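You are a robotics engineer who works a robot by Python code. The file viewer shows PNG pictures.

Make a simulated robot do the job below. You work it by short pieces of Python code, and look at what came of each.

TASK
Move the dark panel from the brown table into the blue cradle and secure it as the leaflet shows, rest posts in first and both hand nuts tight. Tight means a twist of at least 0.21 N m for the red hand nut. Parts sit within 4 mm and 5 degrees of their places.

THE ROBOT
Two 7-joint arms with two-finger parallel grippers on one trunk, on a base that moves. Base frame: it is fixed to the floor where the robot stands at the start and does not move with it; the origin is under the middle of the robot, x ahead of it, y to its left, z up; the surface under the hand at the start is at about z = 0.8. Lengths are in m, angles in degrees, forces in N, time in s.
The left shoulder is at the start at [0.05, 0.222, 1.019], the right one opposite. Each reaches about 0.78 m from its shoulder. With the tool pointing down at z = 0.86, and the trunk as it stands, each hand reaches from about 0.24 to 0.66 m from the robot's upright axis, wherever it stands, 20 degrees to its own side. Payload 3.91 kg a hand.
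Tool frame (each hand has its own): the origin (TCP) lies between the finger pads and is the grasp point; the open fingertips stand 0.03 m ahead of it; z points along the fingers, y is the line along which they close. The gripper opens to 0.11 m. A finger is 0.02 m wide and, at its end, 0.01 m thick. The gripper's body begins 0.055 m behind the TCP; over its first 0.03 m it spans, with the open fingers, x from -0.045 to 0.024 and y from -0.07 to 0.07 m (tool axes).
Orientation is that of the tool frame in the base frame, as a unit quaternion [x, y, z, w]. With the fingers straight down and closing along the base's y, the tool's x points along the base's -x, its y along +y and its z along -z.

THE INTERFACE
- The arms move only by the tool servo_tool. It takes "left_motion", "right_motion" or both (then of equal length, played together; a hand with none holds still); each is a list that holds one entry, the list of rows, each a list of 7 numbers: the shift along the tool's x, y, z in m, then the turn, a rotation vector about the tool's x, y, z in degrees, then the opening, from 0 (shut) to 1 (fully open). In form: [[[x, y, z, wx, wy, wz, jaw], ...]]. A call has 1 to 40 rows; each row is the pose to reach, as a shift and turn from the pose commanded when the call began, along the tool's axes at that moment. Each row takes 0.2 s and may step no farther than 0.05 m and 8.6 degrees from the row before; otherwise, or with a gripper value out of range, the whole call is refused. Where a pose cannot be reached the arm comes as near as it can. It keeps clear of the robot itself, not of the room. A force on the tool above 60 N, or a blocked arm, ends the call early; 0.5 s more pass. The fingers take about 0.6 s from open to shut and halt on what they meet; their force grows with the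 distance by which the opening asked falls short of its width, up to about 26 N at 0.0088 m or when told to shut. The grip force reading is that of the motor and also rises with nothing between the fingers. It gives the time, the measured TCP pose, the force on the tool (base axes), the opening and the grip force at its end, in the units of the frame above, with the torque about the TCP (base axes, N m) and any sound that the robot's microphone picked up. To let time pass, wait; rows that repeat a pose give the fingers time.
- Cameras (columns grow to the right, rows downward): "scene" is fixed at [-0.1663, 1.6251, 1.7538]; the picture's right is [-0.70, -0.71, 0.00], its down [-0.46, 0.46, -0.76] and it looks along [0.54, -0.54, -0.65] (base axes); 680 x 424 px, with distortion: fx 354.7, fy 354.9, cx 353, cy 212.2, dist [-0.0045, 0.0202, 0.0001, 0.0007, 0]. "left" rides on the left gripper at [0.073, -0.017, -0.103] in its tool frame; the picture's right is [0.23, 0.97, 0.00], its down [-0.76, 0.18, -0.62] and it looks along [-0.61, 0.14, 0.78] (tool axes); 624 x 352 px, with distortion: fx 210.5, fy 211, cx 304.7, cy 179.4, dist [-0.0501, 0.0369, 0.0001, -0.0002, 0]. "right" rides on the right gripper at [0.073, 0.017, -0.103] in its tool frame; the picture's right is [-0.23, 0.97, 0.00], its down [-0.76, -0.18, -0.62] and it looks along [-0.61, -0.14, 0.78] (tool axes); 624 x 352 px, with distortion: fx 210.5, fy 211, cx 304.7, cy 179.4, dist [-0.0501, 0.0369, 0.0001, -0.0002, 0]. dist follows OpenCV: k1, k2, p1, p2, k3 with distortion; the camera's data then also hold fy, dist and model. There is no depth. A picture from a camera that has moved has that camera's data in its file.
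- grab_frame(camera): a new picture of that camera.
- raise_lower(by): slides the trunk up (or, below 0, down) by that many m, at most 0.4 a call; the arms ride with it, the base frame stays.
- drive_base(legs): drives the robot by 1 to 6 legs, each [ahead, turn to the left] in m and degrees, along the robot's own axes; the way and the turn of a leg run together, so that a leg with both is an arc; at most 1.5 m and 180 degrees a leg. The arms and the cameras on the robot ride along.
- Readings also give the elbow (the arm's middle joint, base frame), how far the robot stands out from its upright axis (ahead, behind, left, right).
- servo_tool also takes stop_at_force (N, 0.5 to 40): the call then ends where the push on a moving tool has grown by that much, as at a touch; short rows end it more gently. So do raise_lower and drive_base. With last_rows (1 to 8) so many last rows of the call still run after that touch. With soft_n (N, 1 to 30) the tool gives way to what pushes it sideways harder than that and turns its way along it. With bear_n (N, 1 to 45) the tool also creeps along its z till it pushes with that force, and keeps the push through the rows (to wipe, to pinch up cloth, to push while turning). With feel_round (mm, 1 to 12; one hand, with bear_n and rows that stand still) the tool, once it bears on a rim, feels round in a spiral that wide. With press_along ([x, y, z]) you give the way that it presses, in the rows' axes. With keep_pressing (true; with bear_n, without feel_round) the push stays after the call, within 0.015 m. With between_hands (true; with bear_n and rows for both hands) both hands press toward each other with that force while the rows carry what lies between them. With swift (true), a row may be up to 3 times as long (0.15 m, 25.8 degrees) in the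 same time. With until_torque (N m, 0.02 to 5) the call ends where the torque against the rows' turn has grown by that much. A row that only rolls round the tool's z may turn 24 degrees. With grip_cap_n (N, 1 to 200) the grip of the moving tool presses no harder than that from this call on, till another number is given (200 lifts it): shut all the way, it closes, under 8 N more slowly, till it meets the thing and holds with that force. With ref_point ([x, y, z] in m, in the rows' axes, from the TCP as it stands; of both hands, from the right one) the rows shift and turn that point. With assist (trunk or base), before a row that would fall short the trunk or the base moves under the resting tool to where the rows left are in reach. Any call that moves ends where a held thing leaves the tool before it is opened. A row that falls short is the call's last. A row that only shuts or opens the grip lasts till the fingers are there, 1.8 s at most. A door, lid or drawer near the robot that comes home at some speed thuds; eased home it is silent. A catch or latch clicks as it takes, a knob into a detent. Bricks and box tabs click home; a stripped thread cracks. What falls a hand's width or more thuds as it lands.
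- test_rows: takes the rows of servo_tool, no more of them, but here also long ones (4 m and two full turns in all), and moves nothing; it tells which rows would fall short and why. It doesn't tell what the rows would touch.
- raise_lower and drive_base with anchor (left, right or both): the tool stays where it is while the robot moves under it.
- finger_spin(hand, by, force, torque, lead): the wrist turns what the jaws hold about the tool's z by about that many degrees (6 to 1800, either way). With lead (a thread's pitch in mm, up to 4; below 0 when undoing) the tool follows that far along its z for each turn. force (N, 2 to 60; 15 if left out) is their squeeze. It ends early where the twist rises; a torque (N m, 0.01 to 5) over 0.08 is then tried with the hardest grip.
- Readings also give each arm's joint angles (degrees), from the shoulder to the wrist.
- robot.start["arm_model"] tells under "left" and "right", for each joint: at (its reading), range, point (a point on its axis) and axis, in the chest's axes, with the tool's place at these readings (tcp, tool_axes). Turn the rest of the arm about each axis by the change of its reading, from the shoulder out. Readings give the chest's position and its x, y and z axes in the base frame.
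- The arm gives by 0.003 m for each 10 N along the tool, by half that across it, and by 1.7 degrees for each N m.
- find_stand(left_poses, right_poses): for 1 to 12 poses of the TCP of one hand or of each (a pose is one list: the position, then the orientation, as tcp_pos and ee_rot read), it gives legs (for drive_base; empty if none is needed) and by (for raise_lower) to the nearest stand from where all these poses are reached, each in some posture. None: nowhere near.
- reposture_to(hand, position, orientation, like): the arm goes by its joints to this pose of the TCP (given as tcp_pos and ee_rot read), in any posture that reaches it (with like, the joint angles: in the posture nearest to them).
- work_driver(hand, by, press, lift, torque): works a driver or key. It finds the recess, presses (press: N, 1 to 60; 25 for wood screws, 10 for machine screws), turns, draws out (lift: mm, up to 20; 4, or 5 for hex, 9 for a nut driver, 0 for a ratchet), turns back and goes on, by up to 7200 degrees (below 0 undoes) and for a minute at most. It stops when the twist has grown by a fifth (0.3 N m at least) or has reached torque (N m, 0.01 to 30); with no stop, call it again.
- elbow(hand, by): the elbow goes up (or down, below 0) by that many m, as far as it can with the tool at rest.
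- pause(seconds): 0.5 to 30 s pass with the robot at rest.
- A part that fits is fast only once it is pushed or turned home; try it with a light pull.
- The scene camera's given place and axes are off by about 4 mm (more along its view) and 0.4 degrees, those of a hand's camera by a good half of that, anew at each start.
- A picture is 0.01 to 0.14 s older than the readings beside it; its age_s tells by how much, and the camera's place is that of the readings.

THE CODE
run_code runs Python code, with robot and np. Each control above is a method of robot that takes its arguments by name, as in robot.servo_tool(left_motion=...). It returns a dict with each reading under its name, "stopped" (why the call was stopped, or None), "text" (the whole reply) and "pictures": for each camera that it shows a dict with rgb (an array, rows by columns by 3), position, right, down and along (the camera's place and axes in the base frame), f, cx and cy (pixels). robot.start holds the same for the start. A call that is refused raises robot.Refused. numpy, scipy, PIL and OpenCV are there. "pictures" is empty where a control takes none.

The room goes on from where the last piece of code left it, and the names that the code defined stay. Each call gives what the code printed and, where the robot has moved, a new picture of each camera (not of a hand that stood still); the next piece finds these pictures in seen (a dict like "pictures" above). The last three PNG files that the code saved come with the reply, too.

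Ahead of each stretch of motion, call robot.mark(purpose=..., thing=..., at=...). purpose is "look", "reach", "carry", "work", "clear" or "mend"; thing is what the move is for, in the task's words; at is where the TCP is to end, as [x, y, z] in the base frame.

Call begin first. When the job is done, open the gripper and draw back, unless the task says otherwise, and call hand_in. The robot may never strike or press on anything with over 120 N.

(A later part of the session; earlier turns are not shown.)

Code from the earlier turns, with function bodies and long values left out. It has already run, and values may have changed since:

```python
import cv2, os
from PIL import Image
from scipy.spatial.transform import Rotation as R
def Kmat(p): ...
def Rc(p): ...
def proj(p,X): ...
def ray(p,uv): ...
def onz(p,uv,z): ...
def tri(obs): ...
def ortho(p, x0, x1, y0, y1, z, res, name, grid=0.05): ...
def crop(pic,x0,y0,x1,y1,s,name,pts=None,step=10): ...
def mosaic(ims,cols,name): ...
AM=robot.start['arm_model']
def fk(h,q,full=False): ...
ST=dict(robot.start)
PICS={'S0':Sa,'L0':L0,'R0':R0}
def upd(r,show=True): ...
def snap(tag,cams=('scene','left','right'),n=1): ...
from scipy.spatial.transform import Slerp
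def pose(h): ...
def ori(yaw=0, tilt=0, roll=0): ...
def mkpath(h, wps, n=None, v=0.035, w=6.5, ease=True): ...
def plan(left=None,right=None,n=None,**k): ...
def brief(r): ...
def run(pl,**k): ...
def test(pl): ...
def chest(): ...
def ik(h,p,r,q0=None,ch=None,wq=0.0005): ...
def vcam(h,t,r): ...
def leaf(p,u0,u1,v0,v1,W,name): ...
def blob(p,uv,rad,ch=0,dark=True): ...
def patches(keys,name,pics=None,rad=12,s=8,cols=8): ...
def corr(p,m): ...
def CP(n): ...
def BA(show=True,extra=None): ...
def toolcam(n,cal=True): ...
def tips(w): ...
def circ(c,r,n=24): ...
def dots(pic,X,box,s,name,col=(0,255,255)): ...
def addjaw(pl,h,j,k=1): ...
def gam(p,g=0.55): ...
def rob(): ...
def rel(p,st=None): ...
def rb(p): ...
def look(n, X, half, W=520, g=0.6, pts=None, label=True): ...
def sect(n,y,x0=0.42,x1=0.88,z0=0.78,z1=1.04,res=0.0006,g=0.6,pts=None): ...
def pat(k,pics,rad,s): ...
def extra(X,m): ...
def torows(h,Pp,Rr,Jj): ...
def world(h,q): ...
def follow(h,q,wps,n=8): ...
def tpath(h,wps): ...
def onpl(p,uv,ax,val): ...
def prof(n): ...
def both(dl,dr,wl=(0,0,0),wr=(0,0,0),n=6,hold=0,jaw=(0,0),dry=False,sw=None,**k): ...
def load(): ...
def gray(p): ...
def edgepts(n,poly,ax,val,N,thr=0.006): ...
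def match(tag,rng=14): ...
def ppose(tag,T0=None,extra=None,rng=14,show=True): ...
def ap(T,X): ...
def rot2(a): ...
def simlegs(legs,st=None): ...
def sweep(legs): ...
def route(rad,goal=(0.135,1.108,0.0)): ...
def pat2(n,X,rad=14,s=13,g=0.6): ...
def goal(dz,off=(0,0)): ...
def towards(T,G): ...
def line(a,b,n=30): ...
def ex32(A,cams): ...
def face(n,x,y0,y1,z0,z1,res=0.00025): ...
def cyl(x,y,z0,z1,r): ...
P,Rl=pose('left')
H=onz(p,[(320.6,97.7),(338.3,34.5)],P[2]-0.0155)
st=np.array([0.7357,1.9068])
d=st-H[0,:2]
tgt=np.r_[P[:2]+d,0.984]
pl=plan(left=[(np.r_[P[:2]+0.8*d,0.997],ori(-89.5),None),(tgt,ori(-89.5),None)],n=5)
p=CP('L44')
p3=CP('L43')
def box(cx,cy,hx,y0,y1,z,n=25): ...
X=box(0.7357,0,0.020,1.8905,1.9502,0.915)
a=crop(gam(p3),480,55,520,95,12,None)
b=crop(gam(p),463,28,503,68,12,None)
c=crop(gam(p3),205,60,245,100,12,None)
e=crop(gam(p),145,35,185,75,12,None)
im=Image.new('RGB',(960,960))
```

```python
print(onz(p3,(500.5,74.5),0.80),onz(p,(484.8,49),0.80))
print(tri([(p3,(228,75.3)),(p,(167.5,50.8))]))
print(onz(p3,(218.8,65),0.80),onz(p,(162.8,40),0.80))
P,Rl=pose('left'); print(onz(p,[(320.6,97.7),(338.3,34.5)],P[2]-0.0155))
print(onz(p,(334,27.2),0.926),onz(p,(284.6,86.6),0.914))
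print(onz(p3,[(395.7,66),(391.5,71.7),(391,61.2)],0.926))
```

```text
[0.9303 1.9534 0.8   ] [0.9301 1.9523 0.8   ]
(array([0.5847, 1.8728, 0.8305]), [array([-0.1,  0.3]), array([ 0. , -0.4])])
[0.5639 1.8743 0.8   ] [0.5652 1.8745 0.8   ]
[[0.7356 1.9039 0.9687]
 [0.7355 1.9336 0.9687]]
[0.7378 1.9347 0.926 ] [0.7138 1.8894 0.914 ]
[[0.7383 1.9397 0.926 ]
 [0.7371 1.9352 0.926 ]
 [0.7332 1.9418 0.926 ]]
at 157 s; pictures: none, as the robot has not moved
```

```python
P,Rl=pose('left'); xy=P[:2]+[0.0003,0.0025]
zs=[0.981,0.977,0.972,0.967,0.962,0.957,0.952,0.948,0.944,0.940,0.937]
rows=torows('left',[np.r_[xy,z] for z in zs],[Rl]*len(zs),[0]*len(zs))
r=run({'left_motion':[rows]},stop_at_force=6); print(r['stopped']); snap(45,('left','scene'),3)
crop(gam(CP('L45')),265,0,385,130,7,'b.png')
```

```text
clock: 158.7
left_tcp_pos: [0.7317, 1.872, 0.9776]
left_ee_rot: [0.705, 0.709, -0.001, -0.004]
left_contact_force: [-1.8, 1.2, -1.6]
left_wrist_torque: [0.04, 0.06, 0.08]
left_gripper_width: 0.0353
left_grip_force: 26.0
left_joint angles: [-44.1, 120.5, 20.1, 72.3, 120.3, -72.4, -77.6]
right_tcp_pos: [0.429, 1.2849, 1.0809]
right_ee_rot: [1.0, 0.02, -0.002, -0.003]
right_contact_force: [0.3, 0.5, -0.5]
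right_wrist_torque: [0.04, 0.02, 0.01]
right_gripper_width: 0.0302
right_grip_force: 25.8
right_joint angles: [135.7, 38.9, -115.1, 120.9, -56.6, 78.9, 50.8]
left joints allow a turn about the tool's z of: [90.0, -270.0]
trunk travel left (down, up): [-0.389, 0.093]
robot x, y, heading: [0.1473, 1.5107, -17.7]
chest position: [0.1506, 1.5097, 1.1463]
stopped in row 4 (left hand): the force on the tool changed by as much as was asked; the commanded pose now lies on the row's line, as far along as the tool got
stopped in row 4 (left hand): the force on the tool changed by as much as was asked; the commanded pose now lies on the row's line, as far along as the tool got
at 159 s; pictures: scene, left, b.png
```

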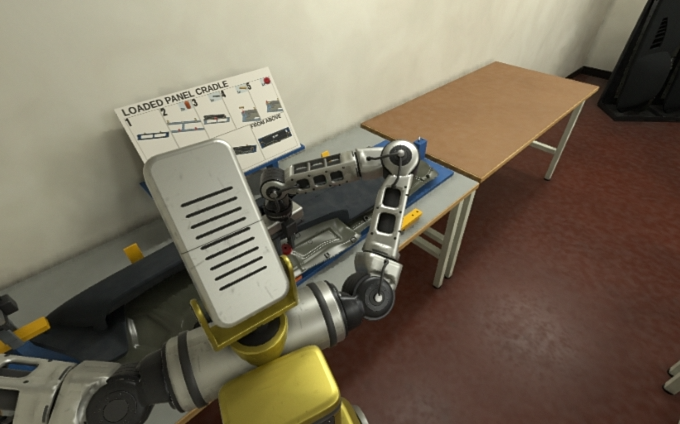

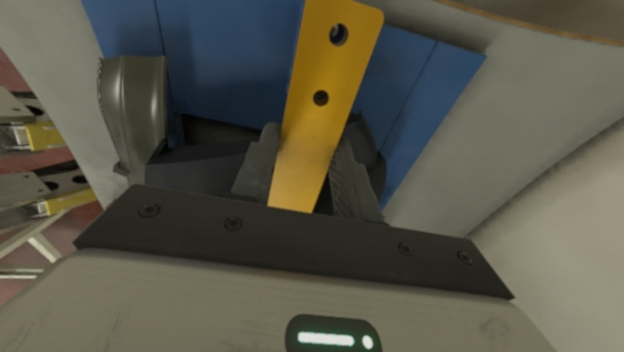

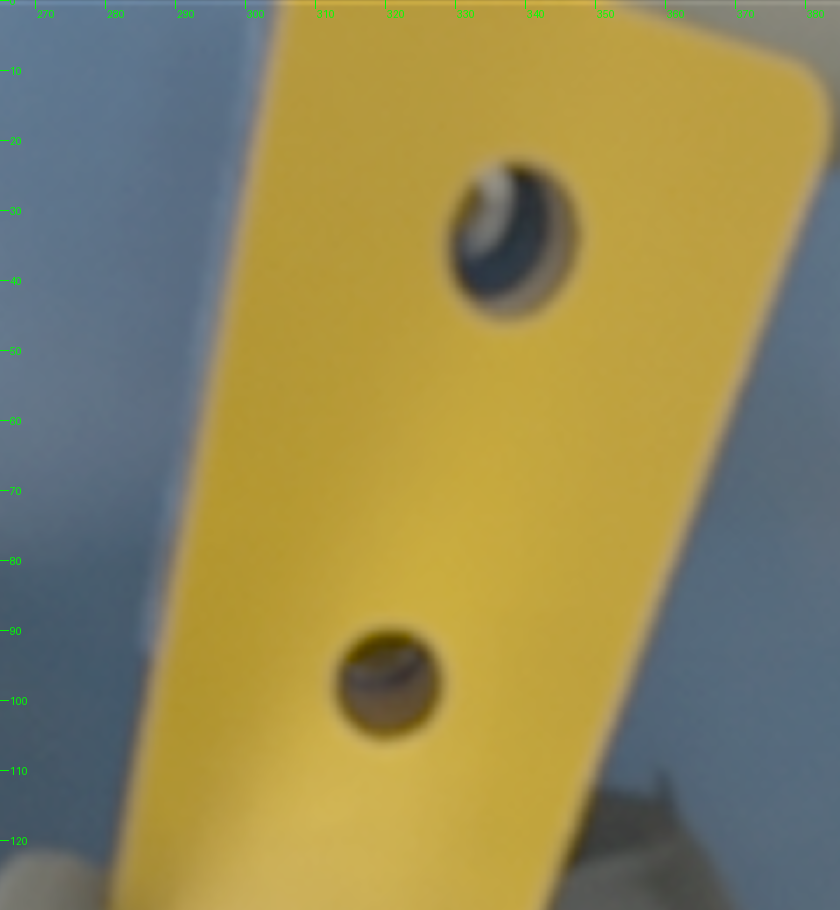

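```python
p5=CP('L45'); P,Rl=pose('left')
b=crop(gam(p5),465,33,505,73,12,None); e=crop(gam(p5),145,38,185,78,12,None)
f=crop(gam(p5),305,82,335,112,16,None,step=5); g=crop(gam(p5),322,18,352,48,16,None,step=5)
im=Image.new('RGB',(960,960)); im.paste(b,(0,0)); im.paste(e,(480,0)); im.paste(f,(0,480)); im.paste(g,(480,480)); im.save('b.png')
print(onz(p5,[(320.6,97.7),(338.3,34.5)],P[2]-0.0155))
X=np.vstack([circ([0.7355,1.9368,0.926],0.0033),circ([0.7355,1.9368,0.931],0.002,12),circ([0.7357,1.9068,0.949],0.0035)])
dots(gam(p5),X,np.array([300,10,360,115]),9,'a.png')
```

```text
[[0.7329 1.9081 0.9621]
 [0.7327 1.938  0.9621]]
at 159 s; pictures: b.png, a.png
```

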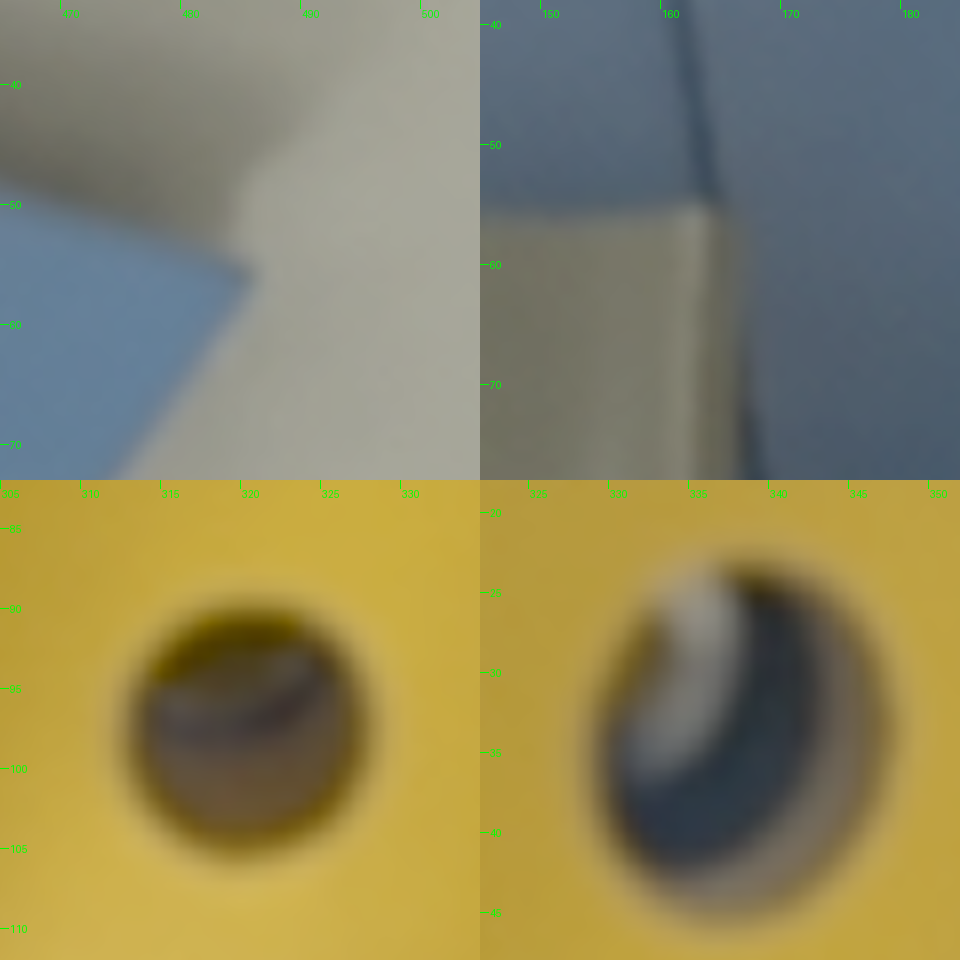

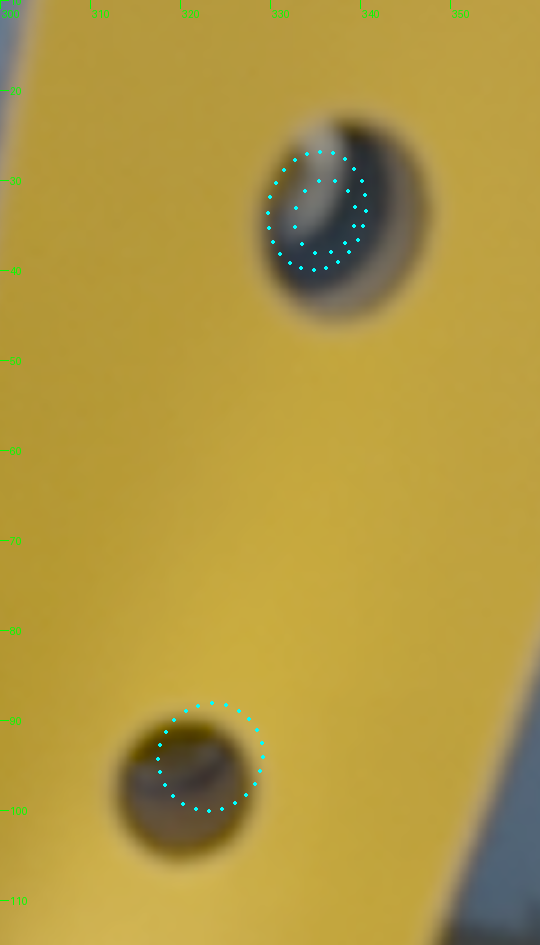

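```python
print(onz(p5,(331.5,29),0.93),onz(p5,(319.5,90.5),0.951))
P,Rl=pose('left'); xy=P[:2]+[-0.0007,0.0006]
zs=[0.973,0.968,0.963,0.958,0.954,0.950,0.946,0.942,0.938]
rows=torows('left',[np.r_[xy,z] for z in zs],[Rl]*len(zs),[0]*len(zs))
r=run({'left_motion':[rows]},stop_at_force=8,soft_n=3); snap(46,('left','scene'),3)
crop(gam(CP('L46')),265,0,385,130,7,'b.png')
```

```text
[0.7322 1.9385 0.93  ] [0.7326 1.9088 0.951 ]
clock: 160.8
left_tcp_pos: [0.7331, 1.8715, 0.9505]
left_ee_rot: [0.703, 0.712, 0.003, -0.001]
left_contact_force: [-1.2, 0.1, -0.6]
left_wrist_torque: [0.02, 0.01, 0.04]
left_gripper_width: 0.0353
left_grip_force: 26.3
left_joint angles: [-47.7, 119.9, 20.5, 72.8, 119.7, -68.3, -76.9]
right_tcp_pos: [0.4288, 1.2844, 1.0814]
right_ee_rot: [1.0, 0.019, -0.002, -0.003]
right_contact_force: [-0.2, 0.4, -0.4]
right_wrist_torque: [0.02, -0.02, 0.03]
right_gripper_width: 0.0302
right_grip_force: 25.8
right_joint angles: [135.6, 38.9, -115.1, 120.9, -56.6, 78.9, 50.8]
left joints allow a turn about the tool's z of: [90.0, -270.0]
trunk travel left (down, up): [-0.389, 0.093]
robot x, y, heading: [0.1473, 1.5107, -17.7]
chest position: [0.1504, 1.5095, 1.1462]
stopped in row 9 (left hand): the force on the tool changed by as much as was asked; the commanded pose now lies on the row's line, as far along as the tool got
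at 161 s; pictures: scene, left, b.png
```

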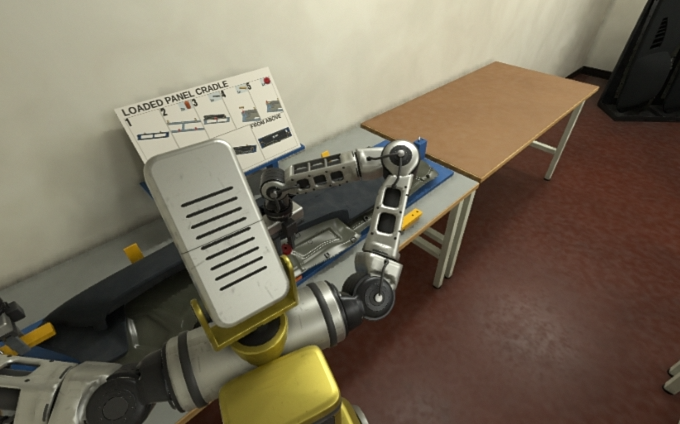

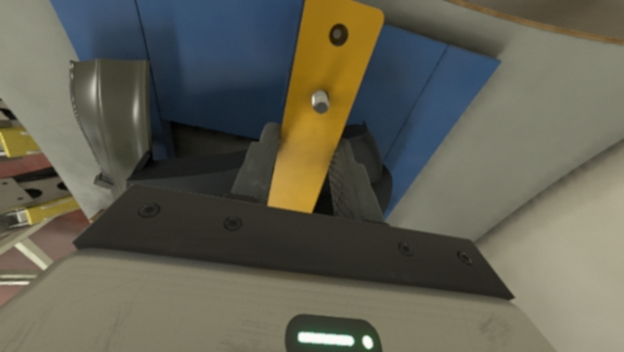

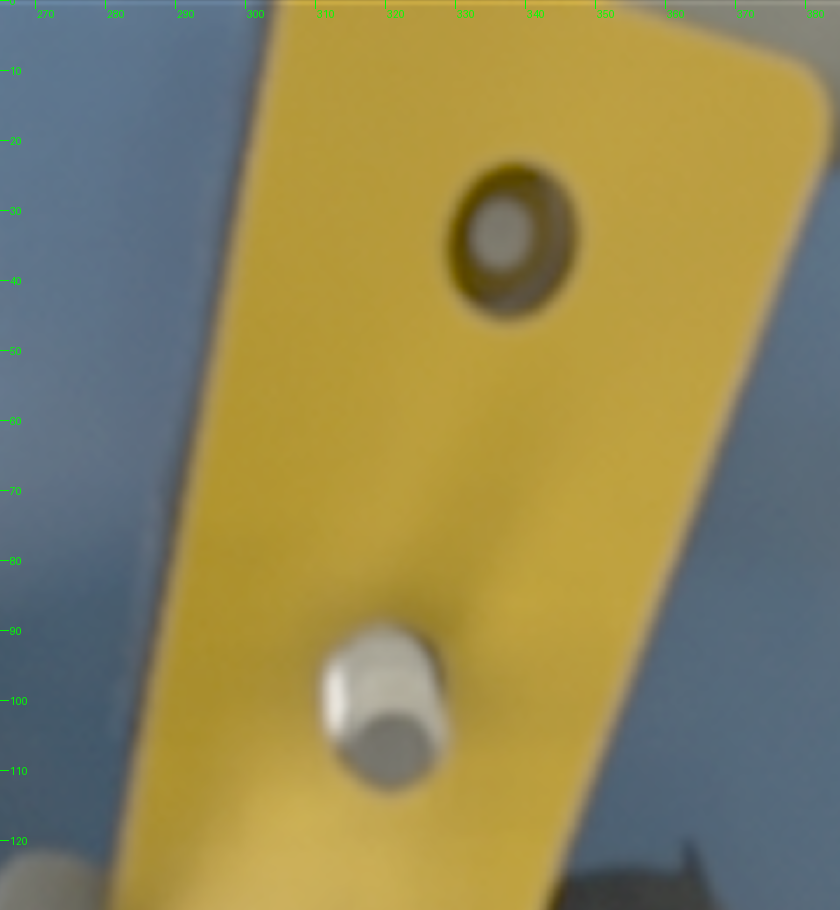

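```python
p6=CP('L46'); P,Rl=pose('left')
print(onz(p6,[(320.6,97.7),(338.3,34.5)],P[2]-0.0155))
print('tip',tri([(p3,(380.3,114.3)),(p6,(320.8,107.3)),(p5,(319.5,90.5))]))
print('dowel',tri([(p3,(391.5,67.3)),(p6,(336.5,33.2))]))
print('corner',tri([(CP('L44'),(284.6,86.6)),(p6,(280.8,105.5)),(CP('S0'),(14.5,360))]))
a=crop(gam(PICS['S46']),0,310,70,380,7,None); b=crop(gam(PICS['S0']),0,310,70,380,7,None)
im=Image.new('RGB',(980,490)); im.paste(a,(0,0)); im.paste(b,(490,0)); im.save('a.png')
crop(gam(p6,.4),265,70,305,120,16,'b.png',step=5)
```

```text
[[0.7337 1.9068 0.935 ]
 [0.7334 1.9367 0.935 ]]
tip (array([0.7323, 1.9088, 0.9533]), [array([0.1, 0.7]), array([ 0.2, -2.3]), array([-0.3,  1. ])])
dowel (array([0.733 , 1.9377, 0.932 ]), [array([-0.8,  1.1]), array([ 0.9, -1.9])])
corner (array([0.7123, 1.8906, 0.9125]), [array([-1.5, -2.5]), array([-0. , -2.4]), array([ 1.2, -1.6])])
at 161 s; pictures: a.png, b.png
```

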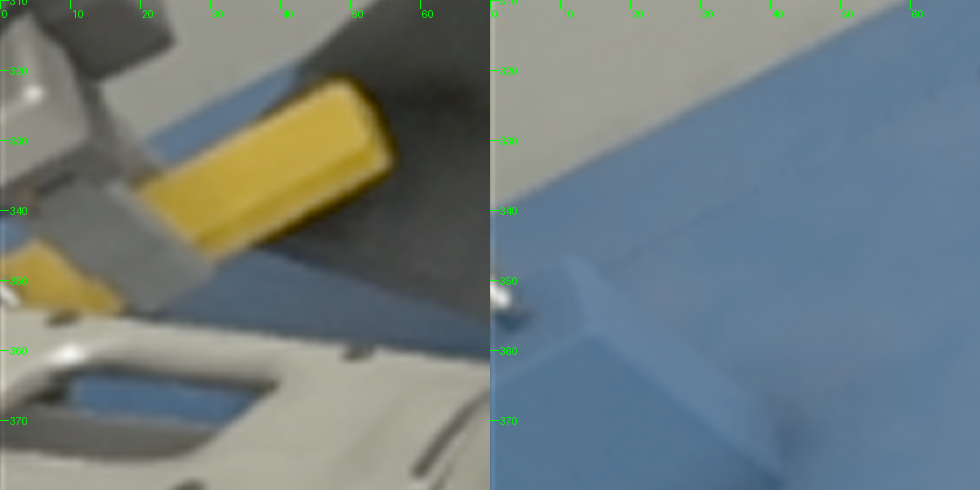

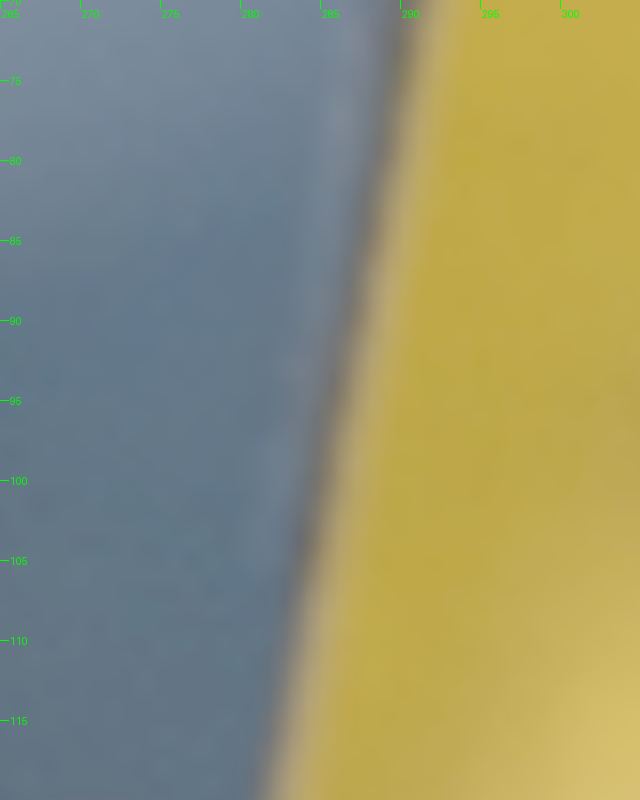

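```python
P,Rl=pose('left')
robot.mark(purpose='work',thing='left clamp',at=[float(P[0]),float(P[1]),0.947])
r=run({'left_motion':[[[0,0,0,0,0,0,0]]*5]},bear_n=7); snap(47,('left',),2)
print(r['text'][-600:])
crop(gam(CP('L47')),265,0,385,130,7,'b.png')
```

```text
clock: 162.0
left_tcp_pos: [0.7331, 1.8714, 0.9504]
left_ee_rot: [0.702, 0.712, 0.005, -0.003]
left_contact_force: [-3.9, 3.8, 6.2]
left_mean force: [-3.55, 2.43, 5.25]
left_wrist_torque: [0.12, 0.05, 0.11]
left_gripper_width: 0.0353
left_grip_force: 26.3
left_joint angles: [-47.9, 120.0, 20.5, 72.8, 119.6, -68.2, -76.7]
right_tcp_pos: [0.4284, 1.2844, 1.0816]
right_ee_rot: [1.0, 0.019, -0.002, -0.003]
right_contact_force: [-0.1, -0.5, 0.4]
right_mean force: [0.07, -0.15, -0.13]
right_wrist_torque: [0.0, -0.02, 0.02]
right_gripper_width: 0.0302
right_grip_force: 25.7
right_joint angles: [135.6, 38.9, -115.1, 120.9, -56.6, 78.9, 50.8]
left joints allow a turn about the tool's z of: [90.0, -270.0]
trunk travel left (down, up): [-0.389, 0.093]
robot x, y, heading: [0.1473, 1.5107, -17.7]
chest position: [0.1489, 1.5111, 1.1467]

right_contact_force: [-0.1, -0.5, 0.4]
right_mean force: [0.07, -0.15, -0.13]
right_wrist_torque: [0.0, -0.02, 0.02]
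right_gripper_width: 0.0302
right_grip_force: 25.7
right_joint angles: [135.6, 38.9, -115.1, 120.9, -56.6, 78.9, 50.8]
right_elbow: [0.2447, 1.0668, 1.3193]
left joints allow a turn about the tool's z of: [90.0, -270.0]
trunk travel left (down, up): [-0.389, 0.093]
robot x, y, heading: [0.1473, 1.5107, -17.7]
stands out: [0.506, 0.293, 0.611, 0.464]
chest position: [0.1489, 1.5111, 1.1467]
chest axes: [[0.9525, -0.3045, 0.0009], [0.3045, 0.9525, 0.0004], [-0.001, -0.0001, 1.0]]
at 162 s; pictures: scene, b.png
```

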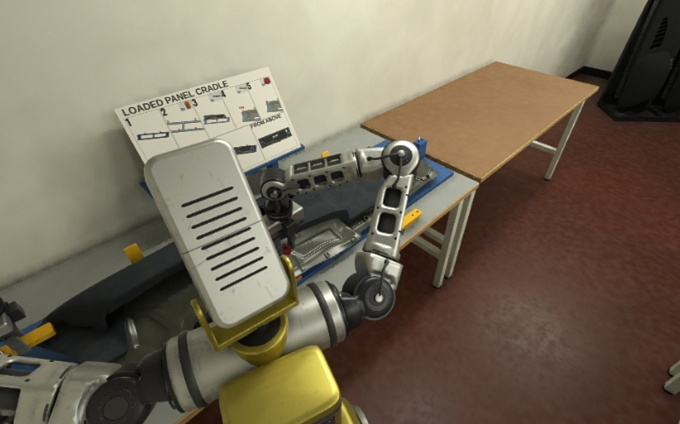

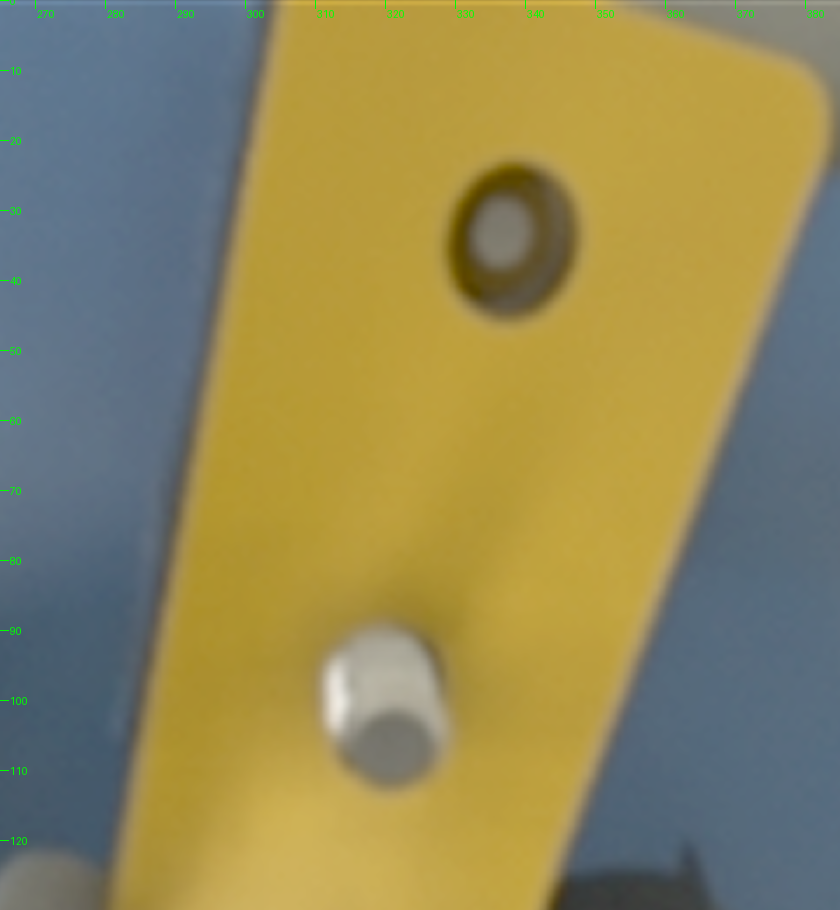

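```python
print(tri([(p3,(390.5,122.5)),(CP('L44'),(358.5,113.5)),(p6,(363.3,120.3))]))
```

```text
(array([0.8012, 1.8652, 0.8392]), [array([-1.4,  2.6]), array([ 0.3, -5.9]), array([1.2, 3.1])])
at 162 s; pictures: none, as the robot has not moved
```

```python
print(np.array(AM['right']['range']))
c,hd=rob(); P,Rl=pose('left')
q=follow('left',ST['left_joint angles'],[(P+[0,0,0.05],Rl),(np.array([0.64,1.80,1.07]),ori(hd-70)),(rel([0.335,0.26,1.08]),ori(hd-70))])
def follow2(h,q,wps,ch,n=8):
    c,A=ch; a,b=fk(h,q); p0=c+A@a; r0=R.from_matrix(A@b)
    for p,r in wps:
        sl=Slerp([0,1],R.concatenate([r0,r]))
        for s in np.linspace(0,1,n+1)[1:]: q,e,ea=ik(h,p0+(np.array(p)-p0)*s,sl(s),q,ch=ch)
        print('   ->',q,e,ea,'elbow',(c+A@fk(h,q,True)[2][3]).round(2)); p0,r0=np.array(p),r
    return q
for H,leg in ((90,-0.03),(75,-0.025)):
    e=simlegs([[leg,H+17.7]])[-1]; print(e)
    ch=(np.array([e[0],e[1],c[2]]),R.from_euler('z',H,degrees=True).as_matrix())
    for yw in (-160,-180,-200,-230):
        print(yw); follow2('right',np.array(ST['right_joint angles']),[(np.array([0.733,1.908,1.02]),ori(H+yw)),(np.array([0.733,1.908,0.975]),ori(H+yw))],ch)
```

```text
[[ -66.  170.]
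 [ -23.  147.]
 [-147.  147.]
 [   2.  144.]
 [-164.  164.]
 [-115.  115.]
 [-172.  172.]]
   -> [-41.3 121.   20.2  71.9 119.9 -75.1 -77. ] 0.0 0.0 elbow [0.45 1.91 1.25]
   -> [-12.1 117.   12.8 101.  115.9 -84.5 -54.3] 0.0 0.0 elbow [0.39 1.94 1.28]
   -> [-14.9 131.5  25.9 123.4 127.4 -73.7 -27. ] 0.0 0.0 elbow [0.4  1.89 1.34]
[ 0.1265  1.4955 90.    ]
-160
   -> [ 126.6   71.7 -130.7   57.8  -77.9   91.1  -37.8] 0.0 0.0 elbow [0.63 1.64 1.2 ]
   -> [ 121.1   72.8 -131.8   59.4  -76.4   84.5  -37.4] 0.0 0.0 elbow [0.63 1.64 1.19]
-180
   -> [ 127.2   71.5 -131.9   57.8  -77.4   90.8  -17.8] 0.0 0.0 elbow [0.63 1.64 1.2 ]
   -> [ 121.8   72.6 -133.    59.4  -75.9   84.2  -17.4] 0.0 0.0 elbow [0.63 1.64 1.19]
-200
   -> [ 127.9   71.3 -133.1   57.8  -76.8   90.5    2.1] 0.0 0.0 elbow [0.63 1.64 1.2 ]
   -> [ 122.5   72.4 -134.2   59.4  -75.3   83.9    2.5] 0.0 0.0 elbow [0.63 1.64 1.19]
-230
   -> [ 129.    71.  -135.1   57.8  -75.9   90.    32. ] 0.0 0.0 elbow [0.63 1.64 1.21]
   -> [ 123.6   72.1 -136.    59.4  -74.5   83.4   32.3] 0.0 0.0 elbow [0.63 1.64 1.19]
[ 0.1277  1.5    75.    ]
-160
   -> [ 108.8   43.2 -123.8   38.3  -65.5   88.4  -29.4] 0.0 0.0 elbow [0.6  1.65 1.21]
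   -> [ 104.4   44.5 -123.8   40.6  -65.3   83.   -28.4] 0.0 0.0 elbow [0.6  1.65 1.19]
-180
   -> [ 109.3   43.  -125.6   38.3  -64.1   88.    -9.6] 0.0 0.0 elbow [0.6  1.65 1.21]
   -> [ 105.    44.2 -125.6   40.6  -63.9   82.5   -8.7] 0.0 0.0 elbow [0.6  1.65 1.19]
-200
   -> [ 109.8   42.7 -127.2   38.3  -62.8   87.6   10.2] 0.0 0.0 elbow [0.6  1.65 1.21]
   -> [ 105.5   43.9 -127.2   40.6  -62.6   82.1   11.1] 0.0 0.0 elbow [0.6  1.65 1.2 ]
-230
   -> [ 110.7   42.2 -130.1   38.3  -60.5   86.8   39.8] 0.0 0.0 elbow [0.59 1.65 1.22]
   -> [ 106.4   43.4 -130.1   40.6  -60.3   81.4   40.7] 0.0 0.0 elbow [0.6  1.65 1.2 ]
at 162 s; pictures: none, as the robot has not moved
```

```python
c,hd=rob(); P,Rl=pose('left'); T=rel([0.335,0.26,1.08])
robot.mark(purpose='clear',thing='left clamp',at=[float(v) for v in T])
r=run({'left_motion':[[[0,0,-0.001,0,0,0,0.42],[0,0,-0.003,0,0,0,0.55],[0,0,-0.008,0,0,0,0.6],[0,0,-0.025,0,0,0,0.6],[0,0,-0.045,0,0,0,0.6]]]})
snap(48,('left','scene'),2)
crop(gam(CP('L48')),230,0,400,190,5,'b.png')
```

```text
clock: 163.4
left_tcp_pos: [0.7341, 1.8701, 0.9919]
left_ee_rot: [0.704, 0.71, 0.001, -0.002]
left_contact_force: [-0.7, 0.3, -0.2]
left_wrist_torque: [-0.01, 0.04, 0.0]
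left_gripper_width: 0.0663
left_grip_force: 0.0
left_joint angles: [-42.2, 120.4, 20.8, 72.2, 119.7, -74.6, -77.2]
right_tcp_pos: [0.4291, 1.2844, 1.0815]
right_ee_rot: [1.0, 0.019, -0.002, -0.003]
right_contact_force: [0.2, 0.3, 0.2]
right_wrist_torque: [-0.03, -0.02, -0.02]
right_gripper_width: 0.0302
right_grip_force: 26.1
right_joint angles: [135.7, 38.9, -115.1, 120.9, -56.6, 78.9, 50.8]
left joints allow a turn about the tool's z of: [90.0, -270.0]
trunk travel left (down, up): [-0.389, 0.093]
robot x, y, heading: [0.1473, 1.5107, -17.7]
chest position: [0.1506, 1.5106, 1.1469]
at 163 s; pictures: scene, left, b.png
```

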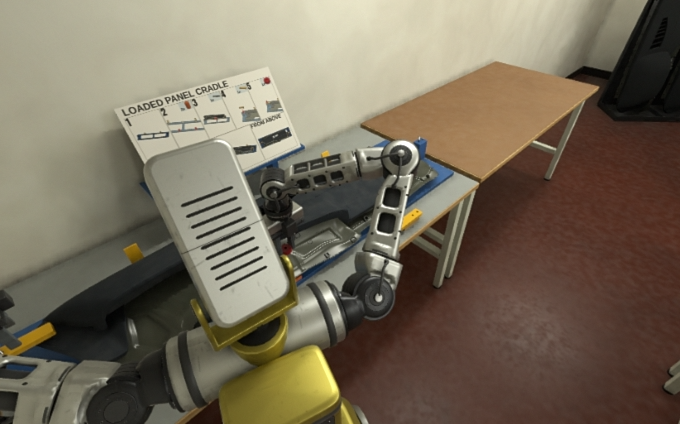

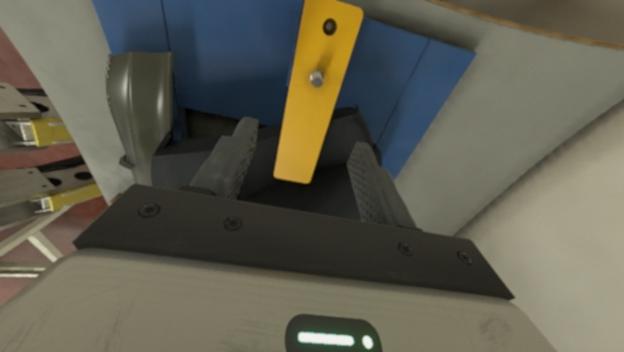

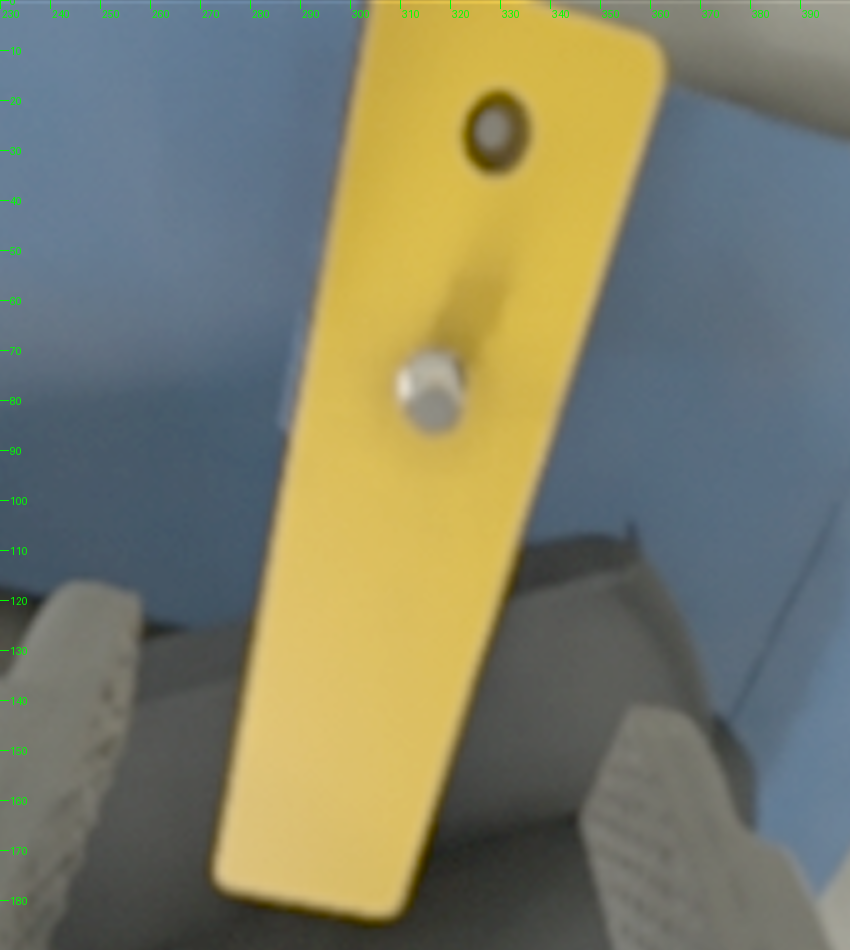

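```python
p8=CP('L48')
print('tip',tri([(p3,(380.3,114.3)),(p6,(320.8,107.3)),(p8,(316.8,82.2))]), onz(p8,(316.8,82.2),0.952))
print('end corners',onz(p8,[(271.5,177.8),(310.5,185.5),(365.5,8.5)],0.935))
c,hd=rob()
pl=plan(left=[(np.array([0.70,1.845,1.04]),ori(hd-70),0.6),(np.array([0.63,1.77,1.085]),None,None),(rel([0.335,0.26,1.09]),None,None)],v=0.04)
r=run(pl); print(ST['stands out'],ST['left_elbow'])
```

```text
tip (array([0.7325, 1.9083, 0.9526]), [array([-0.2,  1. ]), array([ 0.3, -1.7]), array([-0.1,  0.1])]) [0.7326 1.9083 0.952 ]
end corners [[0.7156 1.8095 0.935 ]
 [0.755  1.8093 0.935 ]
 [0.7514 1.9516 0.935 ]]
clock: 165.8
left_tcp_pos: [0.5494, 1.6535, 1.089]
left_ee_rot: [0.69, 0.723, 0.002, 0.0]
left_contact_force: [-0.1, -0.4, -0.9]
left_wrist_torque: [0.0, 0.0, -0.03]
left_gripper_width: 0.0663
left_grip_force: 0.1
left_joint angles: [-14.9, 131.5, 27.7, 122.3, 128.0, -75.4, -26.5]
right_tcp_pos: [0.4292, 1.2844, 1.0815]
right_ee_rot: [1.0, 0.02, -0.002, -0.002]
right_contact_force: [-0.8, -0.6, -0.3]
right_wrist_torque: [-0.01, 0.01, 0.01]
right_gripper_width: 0.0302
right_grip_force: 26.3
right_joint angles: [135.6, 38.9, -115.1, 120.9, -56.7, 78.8, 50.8]
left joints allow a turn about the tool's z of: [150.0, -210.0]
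trunk travel left (down, up): [-0.389, 0.093]
robot x, y, heading: [0.1473, 1.5107, -17.7]
chest position: [0.1515, 1.511, 1.1483]
[0.434, 0.293, 0.513, 0.463] [0.3966, 1.8898, 1.3415]
at 166 s; pictures: scene, left
```

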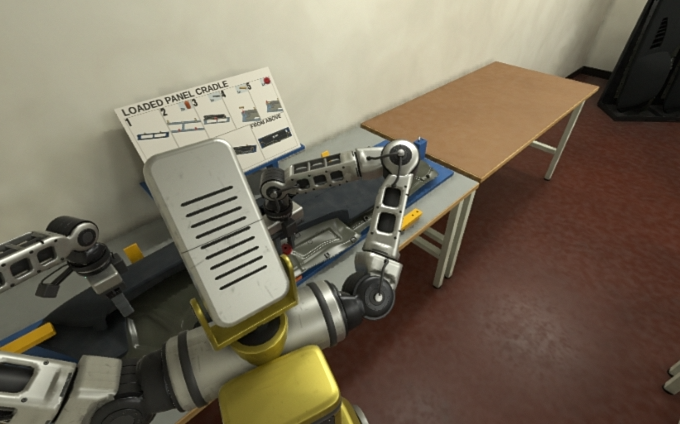

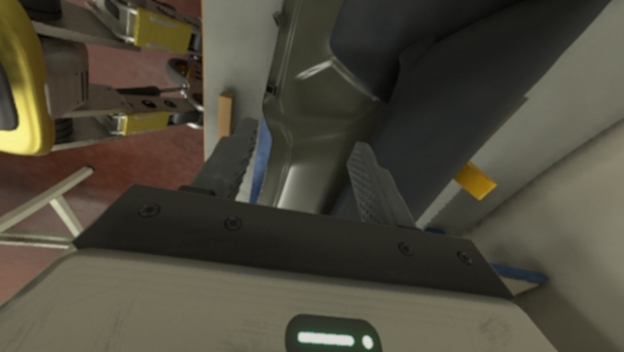

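```python
snap(49,('scene',),1)
robot.mark(purpose='carry',thing='red hand nut',at=[0.7327,1.9083,0.985])
r=robot.drive_base(legs=[[-0.03,107.7]]); upd(r,False); brief(r); print(ST['stands out'])
snap(50)
```

```text
clock: 170.8
left_tcp_pos: [-0.1175, 1.8433, 1.0901]
left_ee_rot: [-0.16, 0.987, 0.002, 0.0]
left_contact_force: [0.7, 0.1, -1.1]
left_wrist_torque: [0.03, -0.01, 0.0]
left_gripper_width: 0.0663
left_grip_force: 0.3
left_joint angles: [-15.0, 131.4, 27.6, 122.1, 128.0, -75.5, -26.7]
right_tcp_pos: [0.2718, 1.8253, 1.0812]
right_ee_rot: [0.588, 0.809, -0.003, -0.001]
right_contact_force: [0.7, 0.9, 0.2]
right_wrist_torque: [0.02, -0.02, -0.01]
right_gripper_width: 0.0301
right_grip_force: 25.8
right_joint angles: [135.5, 38.9, -115.1, 120.9, -56.7, 78.8, 50.8]
trunk travel left (down, up): [-0.39, 0.093]
robot x, y, heading: [0.1293, 1.4987, 87.9]
chest position: [0.1286, 1.4974, 1.1475]
[0.434, 0.293, 0.514, 0.463]
at 171 s; pictures: scene, right, left
```

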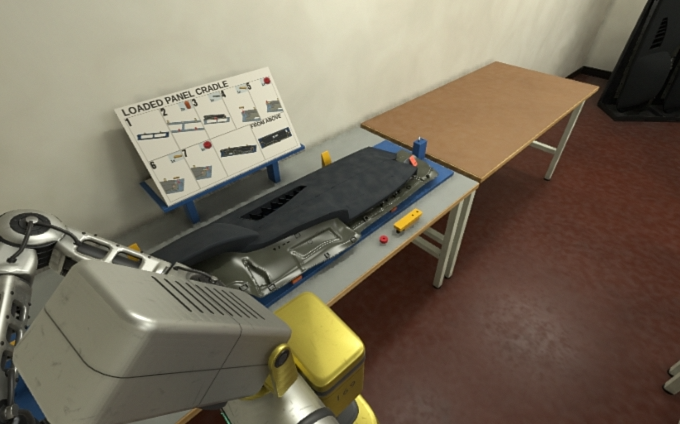

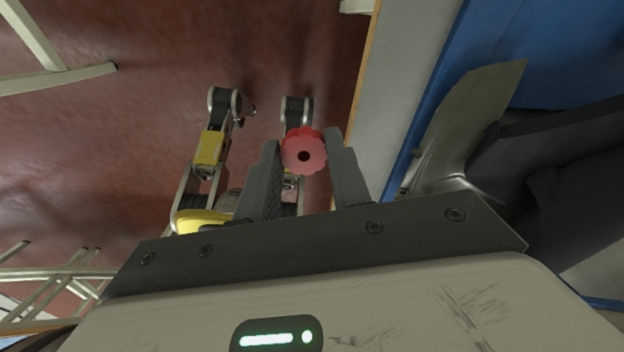

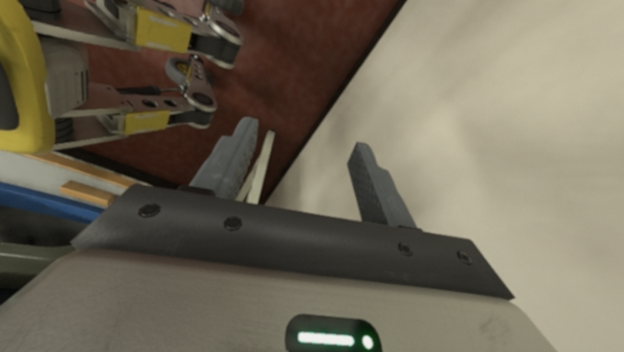

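```python
Ro=ori(-75)
stud=np.array([0.7327,1.9083,0.9526])
hov=np.r_[stud[:2],1.003]-0.014*Ro.apply([0.974,0.227,0])
pl=plan(right=[(np.array([0.62,1.875,1.045]),Ro,None),(hov,Ro,None)],v=0.04)
print(len(pl['right_motion'][0])); test(pl)
r=run(pl); snap(51,('right',),3)
p=CP('R51')
dots(gam(p),np.vstack([circ(stud,0.0033),circ([0.7330,1.9378,0.935],0.0045)]),np.array([250,50,370,190]),7,'a.png')
```

```text
14
every row is in reach
clock: 173.9
left_tcp_pos: [-0.1177, 1.8433, 1.09]
left_ee_rot: [-0.16, 0.987, 0.002, 0.0]
left_contact_force: [-0.7, 0.1, 0.4]
left_wrist_torque: [0.0, -0.01, -0.01]
left_gripper_width: 0.0663
left_grip_force: 0.0
left_joint angles: [-14.9, 131.4, 27.6, 122.1, 128.0, -75.5, -26.7]
right_tcp_pos: [0.7312, 1.8938, 1.0022]
right_ee_rot: [0.607, 0.795, -0.002, 0.001]
right_contact_force: [0.1, 0.3, 0.3]
right_wrist_torque: [-0.01, 0.01, 0.01]
right_gripper_width: 0.0301
right_grip_force: 25.6
right_joint angles: [121.1, 73.0, -125.1, 62.1, -79.9, 89.6, -31.0]
right joints allow a turn about the tool's z of: [200.0, -140.0]
trunk travel left (down, up): [-0.39, 0.093]
robot x, y, heading: [0.1293, 1.4986, 87.9]
chest position: [0.1285, 1.4976, 1.1475]
at 174 s; pictures: scene, right, a.png
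```

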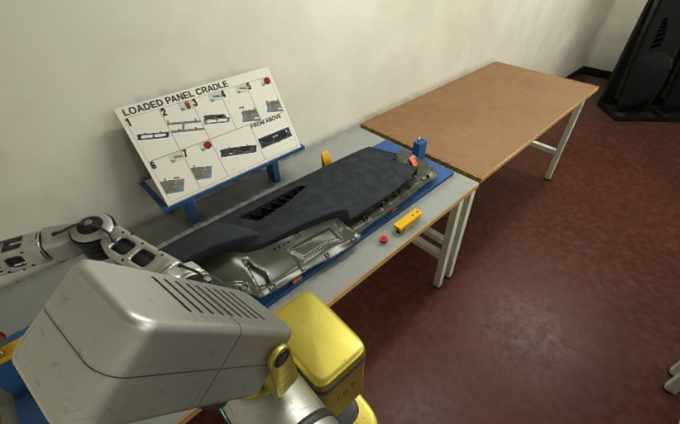

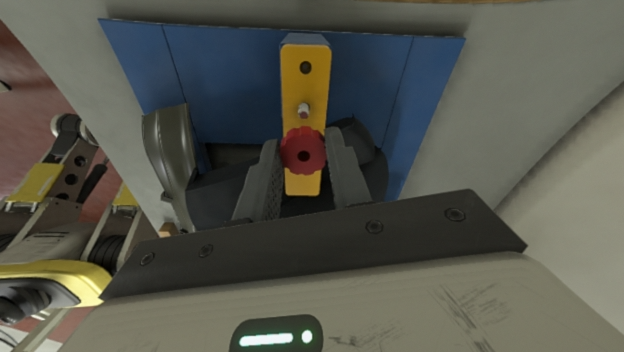

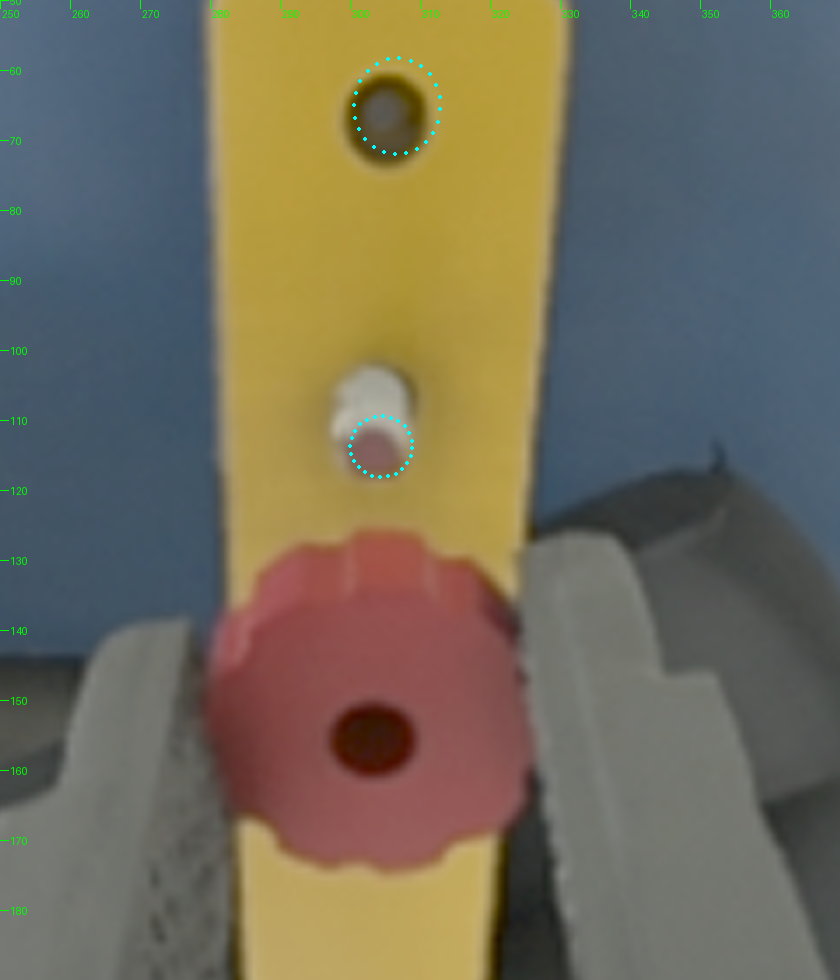

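```python
P,Rr=pose('right')
for dz in (0.013,0.0145,0.016): print('nut',dz,onz(p,(303.2,155.7),P[2]-dz)-P, np.linalg.norm(np.diff(onz(p,[(279.7,155),(326.6,156.5)],P[2]-dz),axis=0)))
for z in (0.951,0.9526,0.954): print('stud',z,onz(p,(303.2,114.7),z)-P)
for z in (0.933,0.935,0.937): print('dowel hole',z,onz(p,(305.1,67.2),z)-P, np.linalg.norm(np.diff(onz(p,[(280.2,67),(330.2,67)],z),axis=0)))
print(tri([(p3,(380.3,114.3)),(p6,(320.8,107.3)),(p8,(316.8,82.2)),(p,(303.2,114.7))]))
print(Rr.as_matrix().round(4))
```

```text
nut 0.013 [ 0.0013  0.0011 -0.013 ] 0.030120268234284465
nut 0.0145 [ 0.0013  0.0001 -0.0145] 0.030512850477178496
nut 0.016 [ 0.0014 -0.0008 -0.016 ] 0.03090543272007253
stud 0.951 [ 0.0006  0.0132 -0.0512]
stud 0.9526 [ 0.0006  0.0138 -0.0496]
stud 0.954 [ 0.0006  0.0144 -0.0482]
dowel hole 0.933 [ 0.0007  0.0424 -0.0692] 0.036819039518957535
dowel hole 0.935 [ 0.0007  0.0427 -0.0672] 0.0363891244827043
dowel hole 0.937 [ 0.0007  0.0431 -0.0652] 0.03595920944645096
(array([0.732 , 1.9087, 0.9542]), [array([0. , 1.3]), array([-0.2, -1.4]), array([-0.6,  0.1]), array([ 0.4, -0.5])])
[[-0.2635  0.9647 -0.0008]
 [ 0.9647  0.2634 -0.0044]
 [-0.004  -0.002  -1.    ]]
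at 174 s; pictures: none, as the robot has not moved
```

```python
P,Rr=pose('right'); xy=P[:2]+[-0.0007,0.0143]
Pp=[np.r_[P[:2]+[-0.0003,0.006],1.000],np.r_[P[:2]+[-0.0006,0.012],0.997],np.r_[xy,0.994]]+[np.r_[xy,z] for z in (0.9915,0.9895,0.9875,0.9855,0.9835,0.9815,0.9795)]
rows=torows('right',Pp,[Rr]*len(Pp),[0]*len(Pp))
r=run({'right_motion':[rows]},stop_at_force=4); snap(52,('right',),3)
crop(gam(CP('R52')),250,50,370,190,7,'a.png')
```

```text
clock: 176.4
left_tcp_pos: [-0.1178, 1.8431, 1.09]
left_ee_rot: [-0.16, 0.987, 0.002, 0.0]
left_contact_force: [-0.4, -0.5, 0.0]
left_wrist_torque: [0.0, -0.01, 0.01]
left_gripper_width: 0.0663
left_grip_force: 0.1
left_joint angles: [-15.0, 131.4, 27.6, 122.1, 128.0, -75.5, -26.7]
right_tcp_pos: [0.7328, 1.9085, 0.9809]
right_ee_rot: [0.607, 0.795, -0.002, 0.0]
right_contact_force: [-0.5, -1.4, -1.2]
right_wrist_torque: [-0.07, 0.05, 0.0]
right_gripper_width: 0.0301
right_grip_force: 25.9
right_joint angles: [115.3, 69.7, -124.8, 57.9, -76.9, 85.7, -32.3]
right joints allow a turn about the tool's z of: [200.0, -140.0]
trunk travel left (down, up): [-0.39, 0.093]
robot x, y, heading: [0.1293, 1.4986, 87.9]
chest position: [0.1284, 1.4973, 1.1475]
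at 176 s; pictures: scene, right, a.png
```

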